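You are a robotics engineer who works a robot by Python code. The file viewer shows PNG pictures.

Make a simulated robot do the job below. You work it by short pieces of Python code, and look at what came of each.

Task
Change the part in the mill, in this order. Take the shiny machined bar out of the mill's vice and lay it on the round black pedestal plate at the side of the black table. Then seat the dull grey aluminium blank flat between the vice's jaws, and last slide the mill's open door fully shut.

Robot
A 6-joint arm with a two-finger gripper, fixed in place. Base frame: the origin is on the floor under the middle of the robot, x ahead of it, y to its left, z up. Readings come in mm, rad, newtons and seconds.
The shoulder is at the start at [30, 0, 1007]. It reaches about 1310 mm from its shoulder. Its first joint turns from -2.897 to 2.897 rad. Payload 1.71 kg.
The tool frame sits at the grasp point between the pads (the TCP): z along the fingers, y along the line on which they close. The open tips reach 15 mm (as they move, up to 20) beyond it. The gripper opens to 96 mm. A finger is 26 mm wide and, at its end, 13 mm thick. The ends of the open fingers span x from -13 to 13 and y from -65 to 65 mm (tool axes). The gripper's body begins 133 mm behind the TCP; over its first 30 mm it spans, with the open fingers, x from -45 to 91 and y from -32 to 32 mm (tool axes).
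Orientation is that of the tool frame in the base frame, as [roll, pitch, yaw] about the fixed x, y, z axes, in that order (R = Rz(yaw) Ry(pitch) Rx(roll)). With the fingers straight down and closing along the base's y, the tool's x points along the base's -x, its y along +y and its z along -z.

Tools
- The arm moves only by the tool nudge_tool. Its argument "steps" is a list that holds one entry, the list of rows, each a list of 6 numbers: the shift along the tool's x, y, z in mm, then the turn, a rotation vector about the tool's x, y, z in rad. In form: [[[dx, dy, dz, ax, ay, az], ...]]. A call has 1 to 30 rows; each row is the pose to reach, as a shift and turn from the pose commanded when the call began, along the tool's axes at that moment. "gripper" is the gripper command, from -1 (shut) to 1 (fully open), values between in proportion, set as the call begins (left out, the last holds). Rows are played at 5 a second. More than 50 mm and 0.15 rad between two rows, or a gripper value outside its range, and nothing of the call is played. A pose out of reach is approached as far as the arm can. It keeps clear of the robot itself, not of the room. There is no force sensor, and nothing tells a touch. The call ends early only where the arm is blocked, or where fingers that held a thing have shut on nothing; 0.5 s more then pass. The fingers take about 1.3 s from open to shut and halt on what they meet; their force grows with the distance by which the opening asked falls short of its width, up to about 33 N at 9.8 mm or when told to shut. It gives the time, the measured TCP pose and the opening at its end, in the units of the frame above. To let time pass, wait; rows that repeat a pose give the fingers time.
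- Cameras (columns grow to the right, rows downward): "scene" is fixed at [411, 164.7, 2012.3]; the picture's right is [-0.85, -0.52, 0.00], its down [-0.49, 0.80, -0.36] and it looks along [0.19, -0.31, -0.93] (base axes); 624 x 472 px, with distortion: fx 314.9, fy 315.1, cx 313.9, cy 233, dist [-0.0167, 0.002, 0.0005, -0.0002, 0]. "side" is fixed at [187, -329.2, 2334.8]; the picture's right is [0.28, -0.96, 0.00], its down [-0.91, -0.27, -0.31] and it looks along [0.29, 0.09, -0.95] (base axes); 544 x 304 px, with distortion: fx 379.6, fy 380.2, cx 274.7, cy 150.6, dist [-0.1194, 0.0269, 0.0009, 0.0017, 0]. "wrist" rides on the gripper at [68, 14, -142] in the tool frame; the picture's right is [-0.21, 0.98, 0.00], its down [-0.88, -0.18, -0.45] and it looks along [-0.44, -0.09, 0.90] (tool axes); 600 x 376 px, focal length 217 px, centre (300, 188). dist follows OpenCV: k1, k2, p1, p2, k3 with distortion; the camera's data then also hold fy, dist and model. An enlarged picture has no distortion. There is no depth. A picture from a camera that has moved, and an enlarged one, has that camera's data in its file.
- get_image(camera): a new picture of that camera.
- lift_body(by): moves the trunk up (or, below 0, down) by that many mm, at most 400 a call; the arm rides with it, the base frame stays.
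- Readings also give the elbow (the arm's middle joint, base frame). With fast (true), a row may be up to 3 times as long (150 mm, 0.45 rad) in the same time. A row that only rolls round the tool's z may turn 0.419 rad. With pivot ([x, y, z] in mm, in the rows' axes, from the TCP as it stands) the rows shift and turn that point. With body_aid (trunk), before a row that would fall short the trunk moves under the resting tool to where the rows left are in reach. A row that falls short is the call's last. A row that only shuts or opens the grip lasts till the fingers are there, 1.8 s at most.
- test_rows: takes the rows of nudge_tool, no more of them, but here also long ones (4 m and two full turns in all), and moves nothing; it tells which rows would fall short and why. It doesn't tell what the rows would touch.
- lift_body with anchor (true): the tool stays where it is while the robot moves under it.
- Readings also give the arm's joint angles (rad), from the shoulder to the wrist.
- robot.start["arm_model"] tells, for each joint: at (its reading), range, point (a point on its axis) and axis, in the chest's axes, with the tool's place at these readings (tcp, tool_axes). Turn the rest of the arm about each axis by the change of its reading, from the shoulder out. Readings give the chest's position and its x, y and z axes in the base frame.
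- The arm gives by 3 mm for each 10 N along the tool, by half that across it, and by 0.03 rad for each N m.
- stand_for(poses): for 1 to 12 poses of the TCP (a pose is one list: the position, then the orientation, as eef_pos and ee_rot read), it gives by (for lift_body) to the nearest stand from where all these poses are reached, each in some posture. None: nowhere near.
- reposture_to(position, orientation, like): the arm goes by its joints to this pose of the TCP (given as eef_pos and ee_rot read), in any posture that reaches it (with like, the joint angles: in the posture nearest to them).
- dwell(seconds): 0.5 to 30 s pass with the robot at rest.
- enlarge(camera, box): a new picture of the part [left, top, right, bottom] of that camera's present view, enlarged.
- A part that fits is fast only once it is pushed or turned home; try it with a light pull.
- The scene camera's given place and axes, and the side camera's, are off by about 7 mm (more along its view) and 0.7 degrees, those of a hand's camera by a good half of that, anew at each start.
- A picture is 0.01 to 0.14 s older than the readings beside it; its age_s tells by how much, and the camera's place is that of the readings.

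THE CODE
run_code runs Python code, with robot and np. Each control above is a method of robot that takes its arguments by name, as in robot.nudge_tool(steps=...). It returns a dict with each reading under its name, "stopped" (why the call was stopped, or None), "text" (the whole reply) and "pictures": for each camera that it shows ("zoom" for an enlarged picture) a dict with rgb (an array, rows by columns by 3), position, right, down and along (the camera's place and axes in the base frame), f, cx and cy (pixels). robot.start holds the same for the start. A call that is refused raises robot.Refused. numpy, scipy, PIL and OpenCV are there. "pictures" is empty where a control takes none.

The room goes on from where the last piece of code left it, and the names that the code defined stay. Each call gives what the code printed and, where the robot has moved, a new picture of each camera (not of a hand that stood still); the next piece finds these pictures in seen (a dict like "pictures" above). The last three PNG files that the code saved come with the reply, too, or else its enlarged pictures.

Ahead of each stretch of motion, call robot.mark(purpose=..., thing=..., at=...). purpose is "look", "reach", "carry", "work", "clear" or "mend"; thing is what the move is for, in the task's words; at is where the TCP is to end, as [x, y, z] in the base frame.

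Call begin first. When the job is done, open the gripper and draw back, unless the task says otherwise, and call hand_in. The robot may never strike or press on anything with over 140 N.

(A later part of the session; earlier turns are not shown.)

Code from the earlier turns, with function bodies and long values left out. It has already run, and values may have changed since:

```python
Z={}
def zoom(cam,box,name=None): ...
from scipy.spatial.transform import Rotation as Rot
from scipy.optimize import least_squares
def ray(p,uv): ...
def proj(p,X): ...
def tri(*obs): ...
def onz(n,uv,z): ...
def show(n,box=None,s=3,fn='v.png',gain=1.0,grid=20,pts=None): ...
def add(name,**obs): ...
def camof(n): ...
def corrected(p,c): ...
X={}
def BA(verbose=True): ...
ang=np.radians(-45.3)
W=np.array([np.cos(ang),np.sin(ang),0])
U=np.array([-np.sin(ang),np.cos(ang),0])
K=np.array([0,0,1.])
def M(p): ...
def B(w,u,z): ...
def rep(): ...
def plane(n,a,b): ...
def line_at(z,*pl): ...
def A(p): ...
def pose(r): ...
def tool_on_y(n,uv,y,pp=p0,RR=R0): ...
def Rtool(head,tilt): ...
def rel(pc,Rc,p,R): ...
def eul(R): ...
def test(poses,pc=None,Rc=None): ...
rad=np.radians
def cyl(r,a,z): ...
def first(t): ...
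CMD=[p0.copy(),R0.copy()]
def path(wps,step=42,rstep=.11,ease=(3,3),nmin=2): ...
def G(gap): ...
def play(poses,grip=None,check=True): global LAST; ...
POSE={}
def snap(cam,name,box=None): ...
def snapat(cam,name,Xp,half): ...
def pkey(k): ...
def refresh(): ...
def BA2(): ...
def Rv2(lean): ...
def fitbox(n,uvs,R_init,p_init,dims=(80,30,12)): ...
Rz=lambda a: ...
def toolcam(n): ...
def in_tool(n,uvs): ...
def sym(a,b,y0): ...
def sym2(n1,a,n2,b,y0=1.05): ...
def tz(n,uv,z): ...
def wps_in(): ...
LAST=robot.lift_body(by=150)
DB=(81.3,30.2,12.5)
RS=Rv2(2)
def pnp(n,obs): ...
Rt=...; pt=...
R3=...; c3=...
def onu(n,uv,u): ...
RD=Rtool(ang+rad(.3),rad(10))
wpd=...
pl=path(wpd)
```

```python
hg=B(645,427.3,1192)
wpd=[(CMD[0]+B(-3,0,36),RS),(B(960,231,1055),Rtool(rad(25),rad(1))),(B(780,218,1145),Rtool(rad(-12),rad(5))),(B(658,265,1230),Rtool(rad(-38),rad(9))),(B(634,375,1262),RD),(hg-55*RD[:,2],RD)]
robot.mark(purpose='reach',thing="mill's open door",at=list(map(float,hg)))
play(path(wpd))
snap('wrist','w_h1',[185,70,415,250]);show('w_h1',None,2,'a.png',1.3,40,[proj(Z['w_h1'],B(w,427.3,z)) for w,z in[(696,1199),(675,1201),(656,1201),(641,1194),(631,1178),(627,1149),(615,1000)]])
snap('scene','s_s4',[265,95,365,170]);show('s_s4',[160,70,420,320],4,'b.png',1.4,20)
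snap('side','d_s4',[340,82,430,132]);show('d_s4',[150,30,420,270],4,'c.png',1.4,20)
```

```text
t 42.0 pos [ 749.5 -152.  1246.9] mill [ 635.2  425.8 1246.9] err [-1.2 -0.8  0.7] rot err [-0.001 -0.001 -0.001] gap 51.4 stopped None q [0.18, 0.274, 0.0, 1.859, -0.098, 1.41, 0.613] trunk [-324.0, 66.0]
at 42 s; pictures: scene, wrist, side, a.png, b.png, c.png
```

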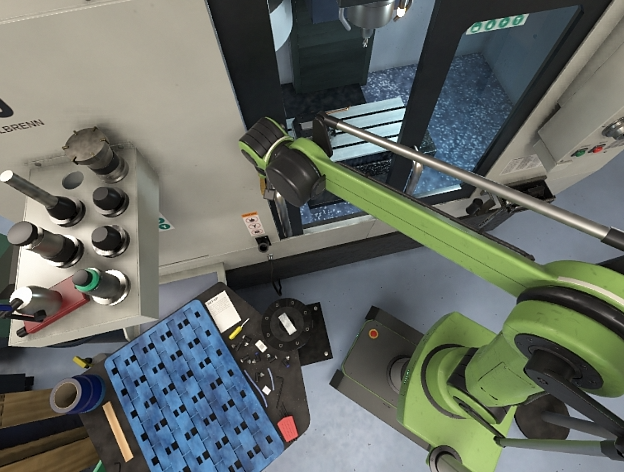

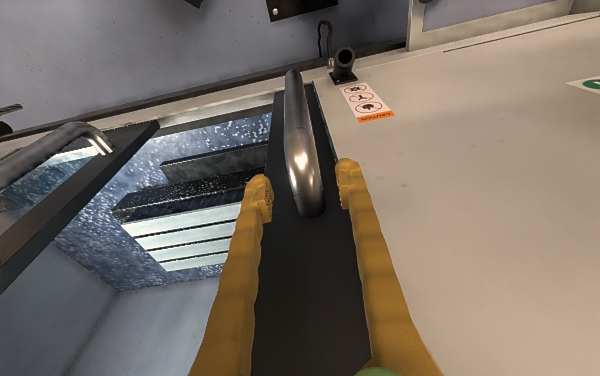

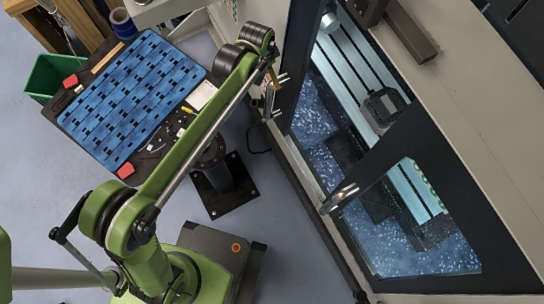

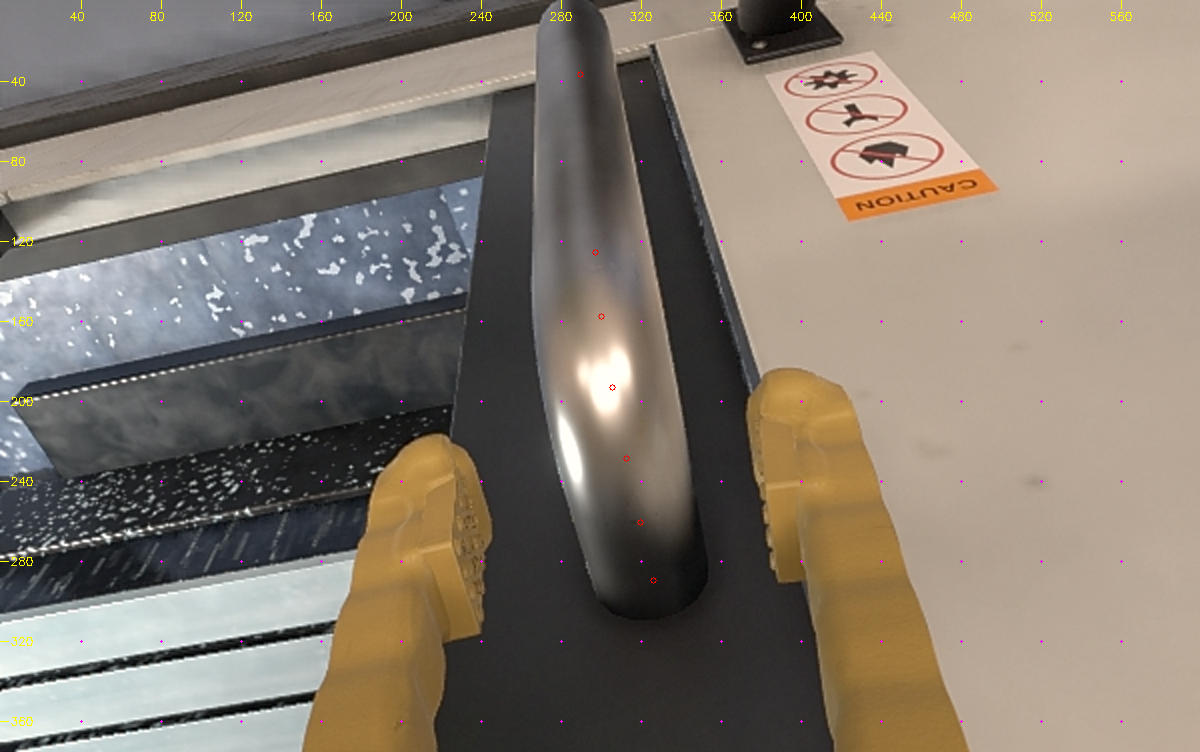

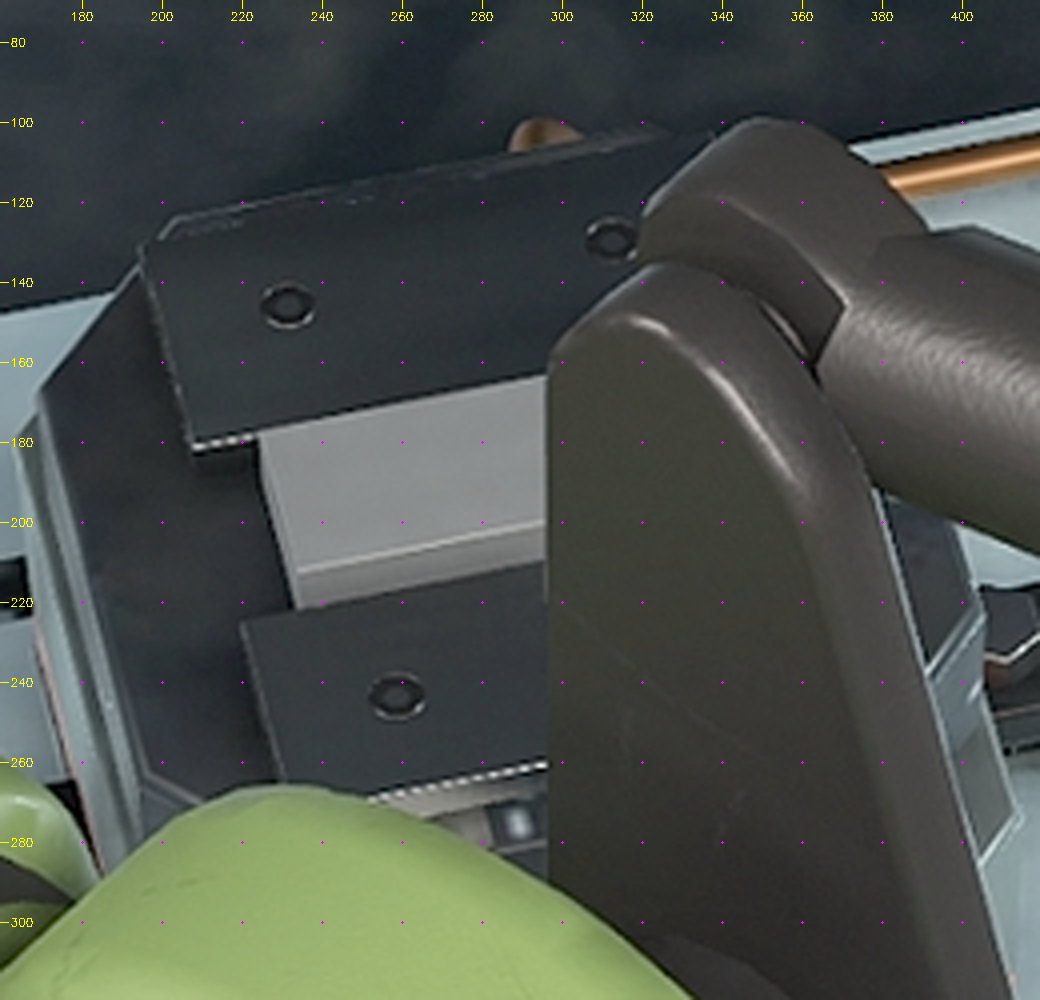

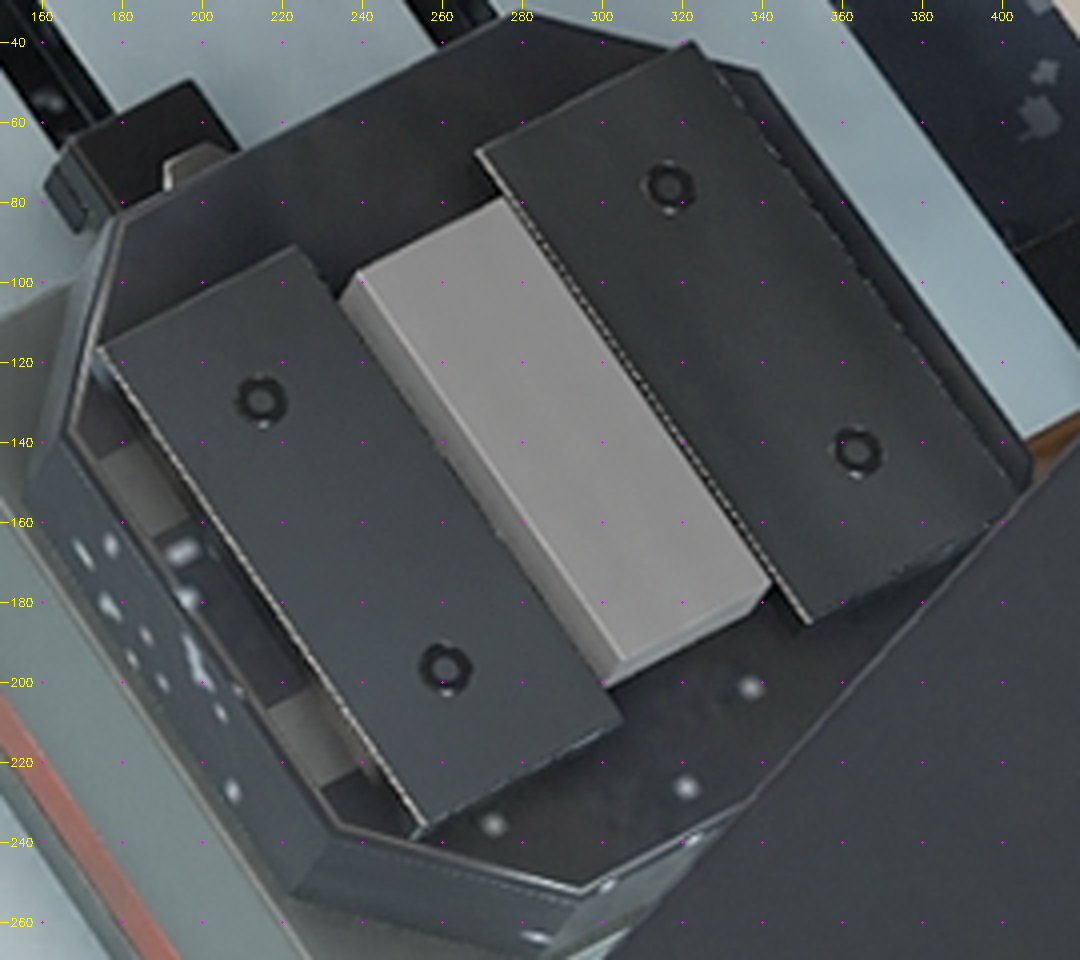

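```python
play(path([(hg,RD)],step=25,ease=(2,2)))
play([(CMD[0],RD)],-1)
assert 18<LAST['finger_gap']<34
SL=-(U*np.cos(rad(.3))-W*np.sin(rad(.3)));print(M(SL*300))
robot.mark(purpose='work',thing="mill's open door",at=list(map(float,hg+320*SL)))
pl=path([(hg+285*SL,RD)],step=20,ease=(5,5));print(len(pl))
play(pl)
snap('wrist','w_h2',[150,20,450,260]);show('w_h2',None,2,'a.png',1.5,40)
```

```text
t 43.3 pos [ 756.8 -156.4 1194.9] mill [ 643.5  427.9 1194.9] err [-0.6  1.5  2.9] rot err [-0.001 -0.001 -0.001] gap 51.4 stopped None q [0.185, 0.325, 0.0, 1.965, -0.098, 1.41, 0.607] trunk [-324.0, 66.0]
t 44.2 pos [ 756.4 -156.6 1193.8] mill [ 643.4  427.5 1193.8] err [-1.   1.3  1.8] rot err [ 0.001  0.001 -0.001] gap 28.0 stopped None q [0.187, 0.325, 0.0, 1.965, -0.098, 1.412, 0.607] trunk [-324.0, 66.0]
[   1.6 -300.    -0. ]
19
t 48.3 pos [ 557.5 -357.5 1194.1] mill [ 646.3  144.8 1194.1] err [1.6 1.9 2.1] rot err [-0.005  0.001 -0.006] gap 28.0 stopped None q [0.606, 0.122, 0.0, 2.026, -0.017, 1.386, 0.176] trunk [-324.0, 66.0]
at 48 s; pictures: scene, wrist, side, a.png
```

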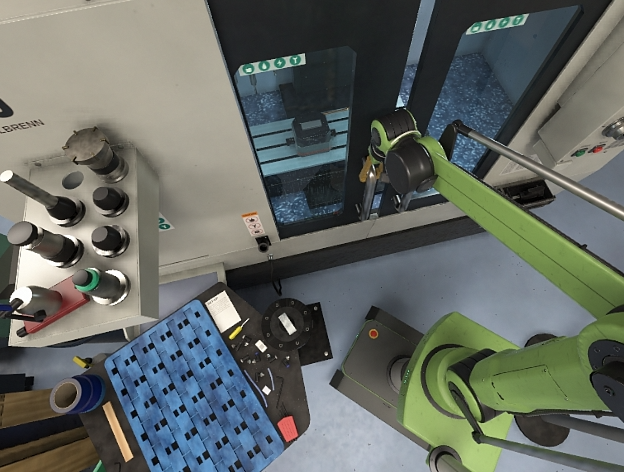

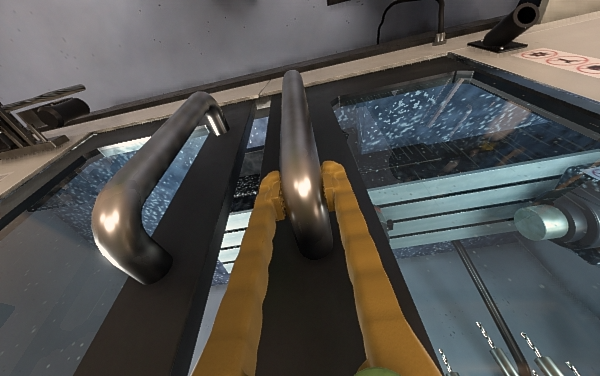

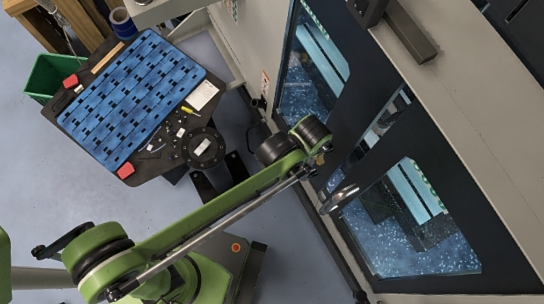

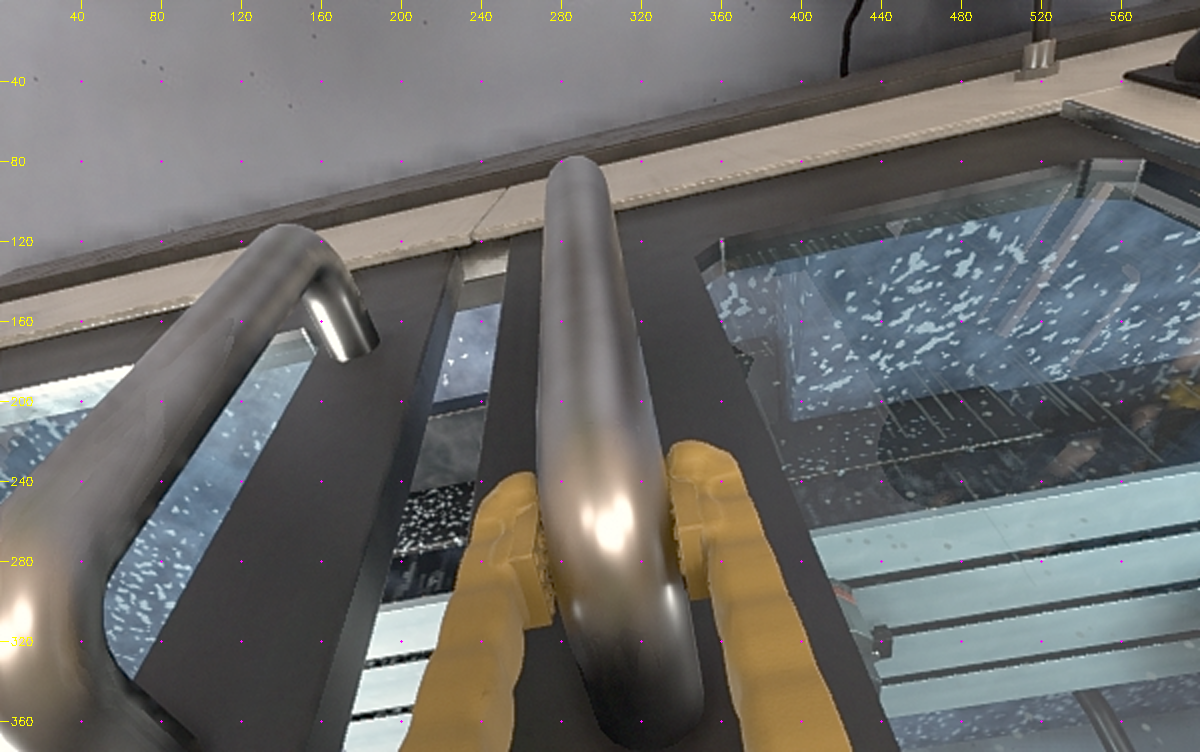

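```python
def ondoor(n,uv):
    o,d=ray(Z[n],uv);nn=W-0.093*K;return o+d*((699-0.093*1200)-o@nn)/(d@nn)
print([M(ondoor('w_h2',uv)) for uv in[(254,120),(238,235),(226,126),(153,370)]])
def lag(): return float((pose(LAST)[0]-CMD[0])@U)
play(path([(hg+309*SL,RD)],step=9,ease=(1.5,2)));print('lag',lag())
if lag()<4.5:
    play(path([(hg+322*SL,RD)],step=6,ease=(1,2)));print('lag',lag())
snap('wrist','w_h3',[150,20,450,260]);show('w_h3',None,2,'a.png',1.8,40)
snap('scene','s_h3',[370,0,480,83]);show('s_h3',None,1,'b.png',1.8,40)
```

```text
[array([661.7,  85.3, 799.2]), array([ 687.4,   87. , 1074.9]), array([661.7,  43.2, 799.2]), array([ 698.4,   46.6, 1193.6])]
t 49.4 pos [ 539.6 -372.9 1192.9] mill [ 644.6  121.3 1192.9] err [0.7 3.5 0.9] rot err [-0.005  0.001 -0.006] gap 28.0 stopped None q [0.648, 0.115, 0.0, 2.028, -0.01, 1.386, 0.136] trunk [-324.0, 66.0]
lag 2.9472757282846365
t 50.4 pos [ 531.3 -382.2 1194.4] mill [ 645.4  108.8 1194.4] err [1.6 3.4 2.4] rot err [-0.002  0.001 -0.004] gap 28.0 stopped None q [0.67, 0.112, 0.0, 2.028, -0.007, 1.386, 0.113] trunk [-324.0, 66.0]
lag 3.5058911582177092
at 50 s; pictures: scene, wrist, side, a.png, b.png
```

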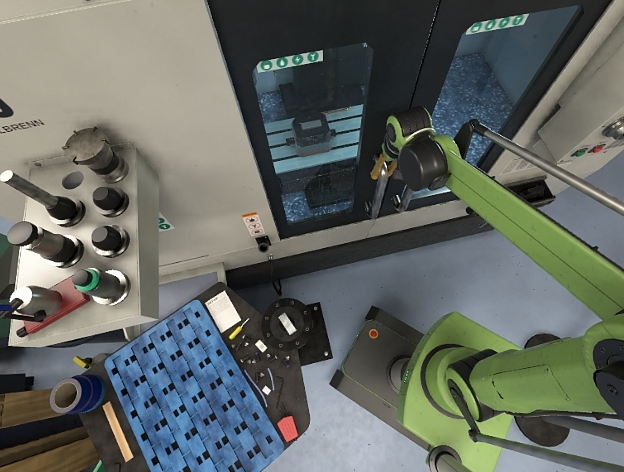

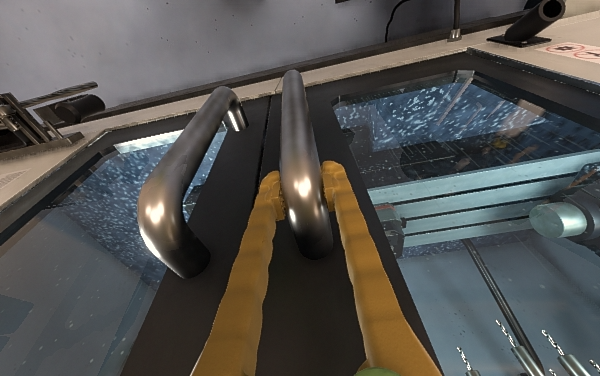

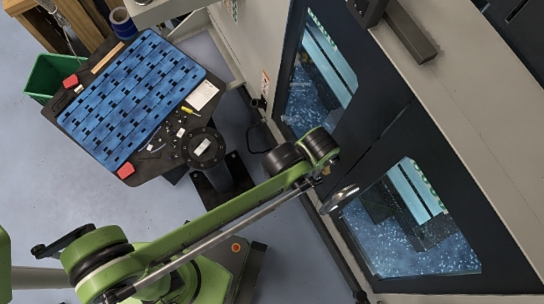

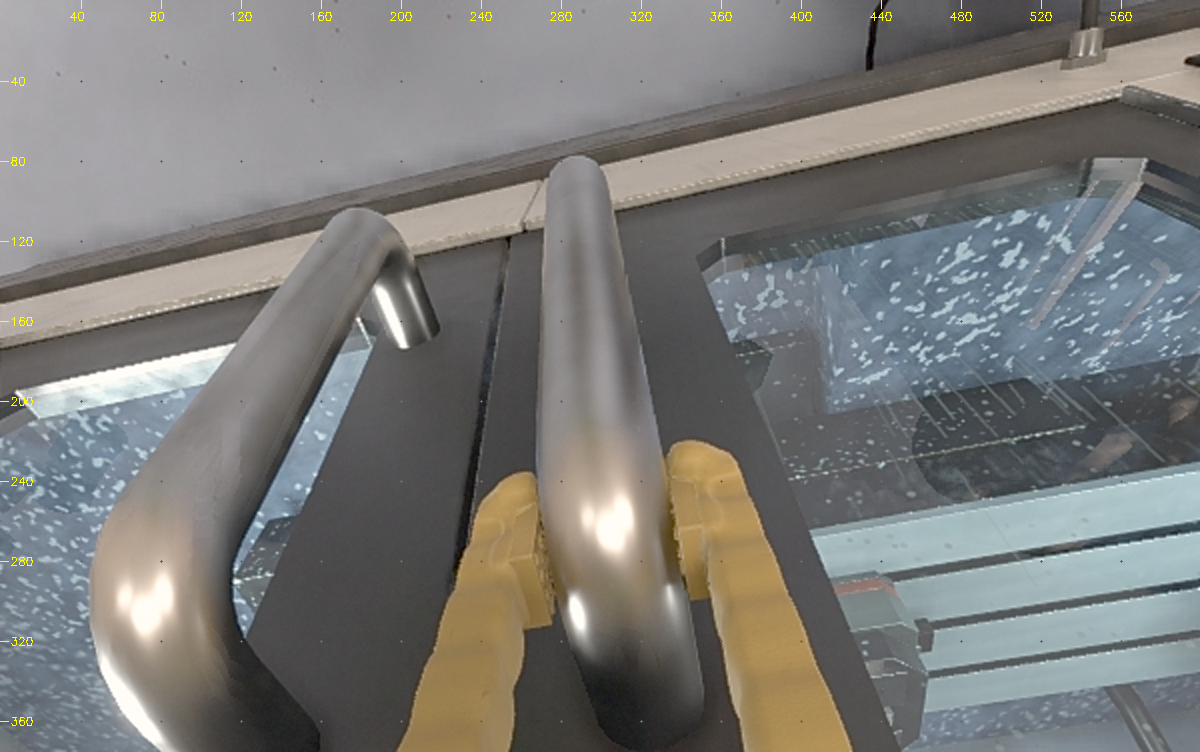

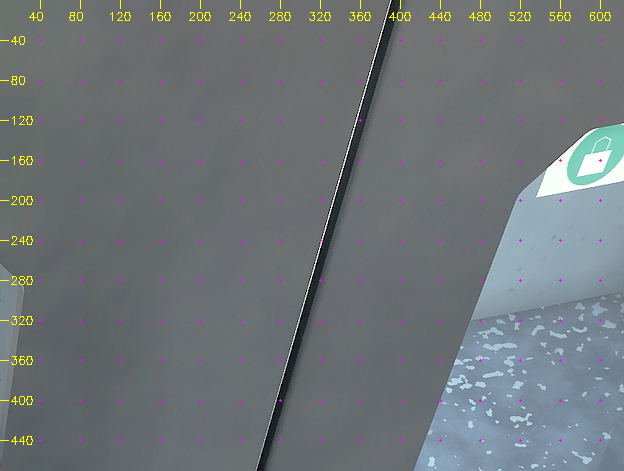

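```python
robot.mark(purpose='work',thing="mill's open door",at=list(map(float,hg+324*SL)))
play(path([(hg+329.5*SL,RD)],step=4,ease=(1,1.5)));print('lag',lag())
snap('wrist','w_h4',[150,20,450,260]);show('w_h4',None,2,'a.png',1.8,40)
snap('scene','s_h4',[370,0,480,83]);show('s_h4',None,1,'b.png',1.8,40)
```

```text
t 51.1 pos [ 531.3 -382.3 1194.4] mill [ 645.5  108.7 1194.4] err [6.9 8.6 2.4] rot err [-0.001  0.001 -0.005] gap 28.0 stopped None q [0.672, 0.112, 0.0, 2.028, -0.007, 1.386, 0.112] trunk [-324.0, 66.0]
lag 10.935448879792323
at 51 s; pictures: scene, wrist, side, a.png, b.png
```

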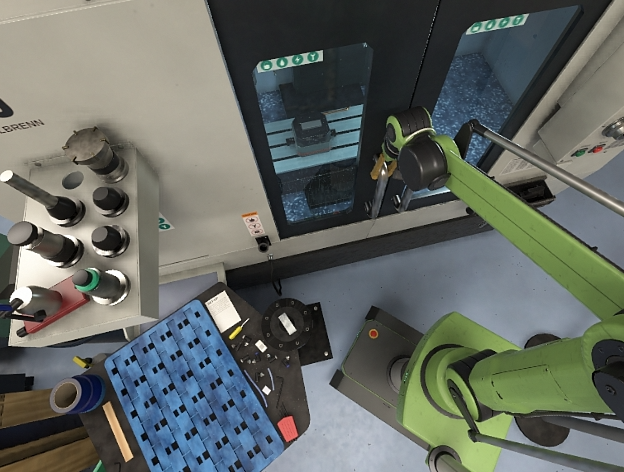

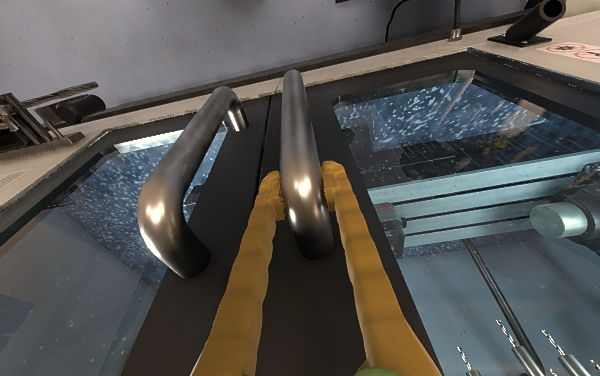

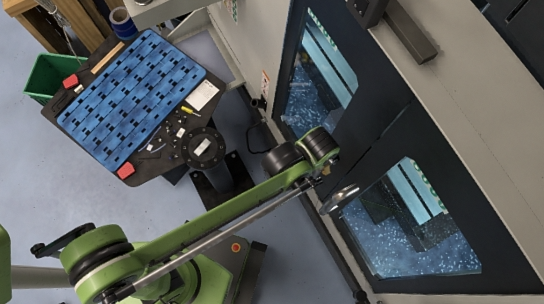

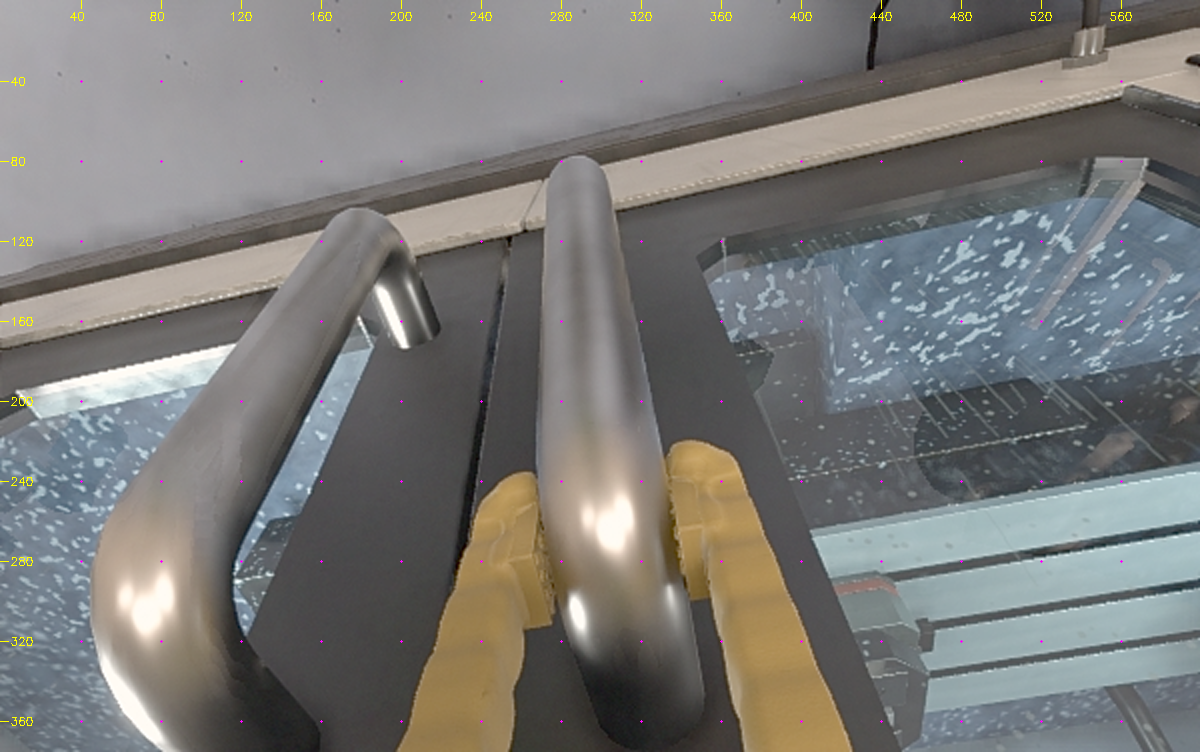

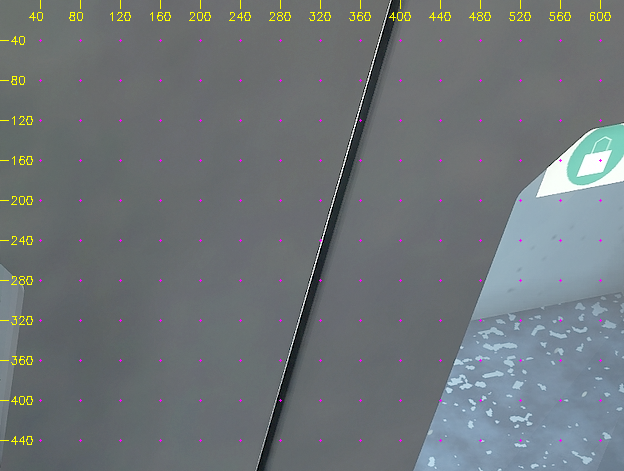

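```python
end=B(590,125,1295)
robot.mark(purpose='clear',thing="mill's open door",at=list(map(float,end)))
c=hg+319.5*SL
save=[CMD[0].copy(),CMD[1].copy()];CMD[0]=c
pl=path([(c-50*RD[:,2],RD),(end,Rtool(ang,rad(2)))],step=30,ease=(3,2));CMD[0]=save[0]
play([(hg+323*SL,RD),(c,RD),(c-2*RD[:,2],RD)]+pl,1.0)
snap('scene','s_h5',[370,0,480,83]);show('s_h5',None,1,'a.png',1.8,40)
snap('scene','s_s5',[265,95,365,170]);show('s_s5',[160,70,420,320],3,'b.png',1.4,20)
snap('scene','s_e',[170,270,340,400]);show('s_e',None,1,'c.png',1.2,0)
```

```text
t 53.5 pos [ 503.2 -331.9 1296.1] mill [ 589.9  124.2 1296.1] err [-0.7 -0.5  1.1] rot err [-0.001 -0.     0.003] gap 95.8 stopped None q [0.635, -0.002, 0.0, 1.791, 0.005, 1.52, 0.157] trunk [-324.0, 66.0]
at 53 s; pictures: scene, wrist, side, a.png, b.png, c.png
```

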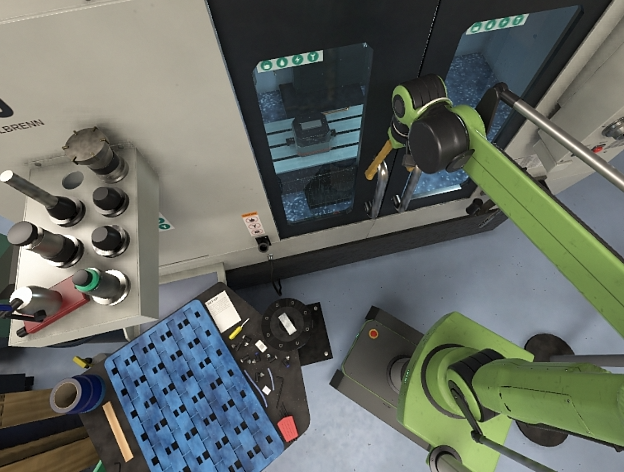

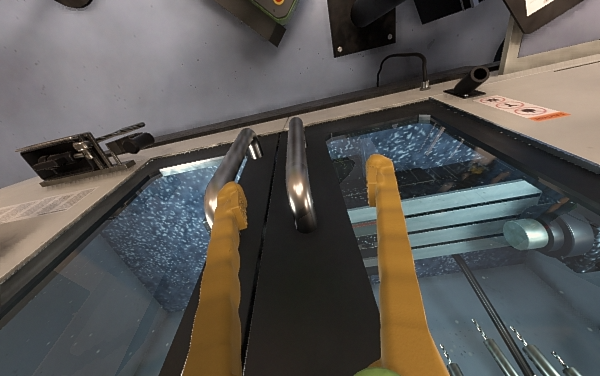

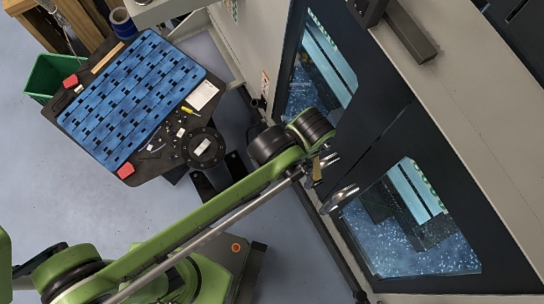

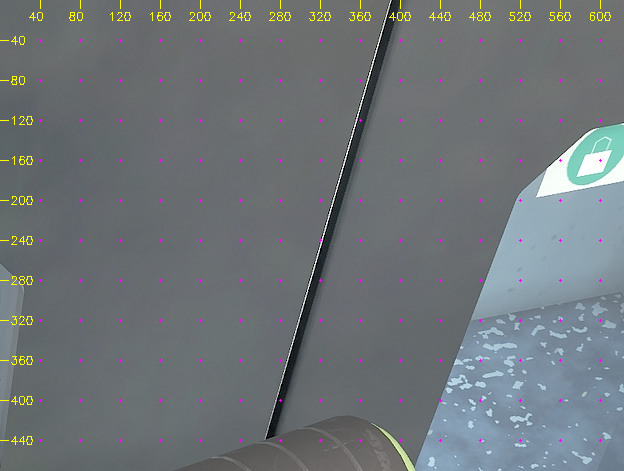

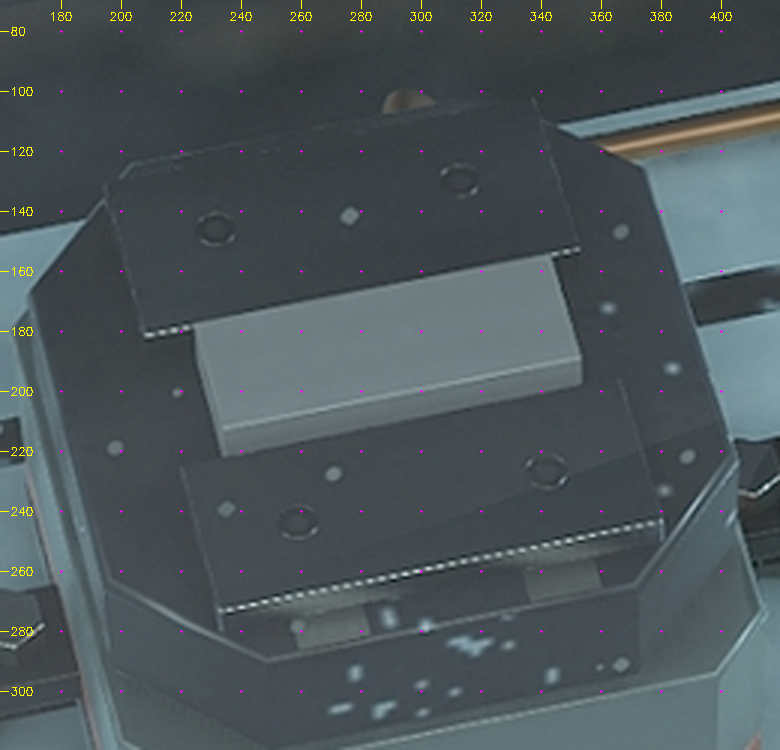

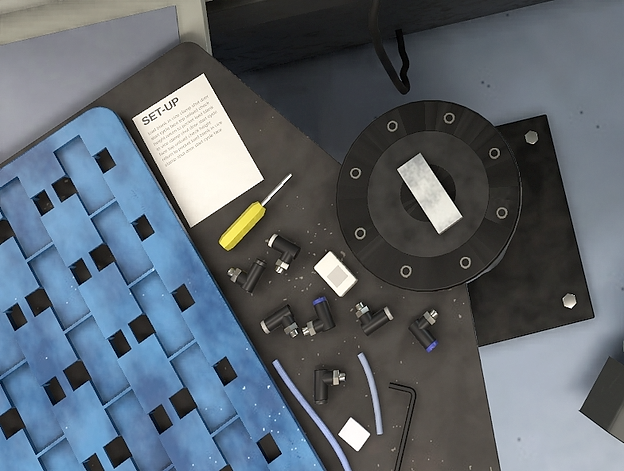

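Request:
hand_in()

```text
Handed in.
```

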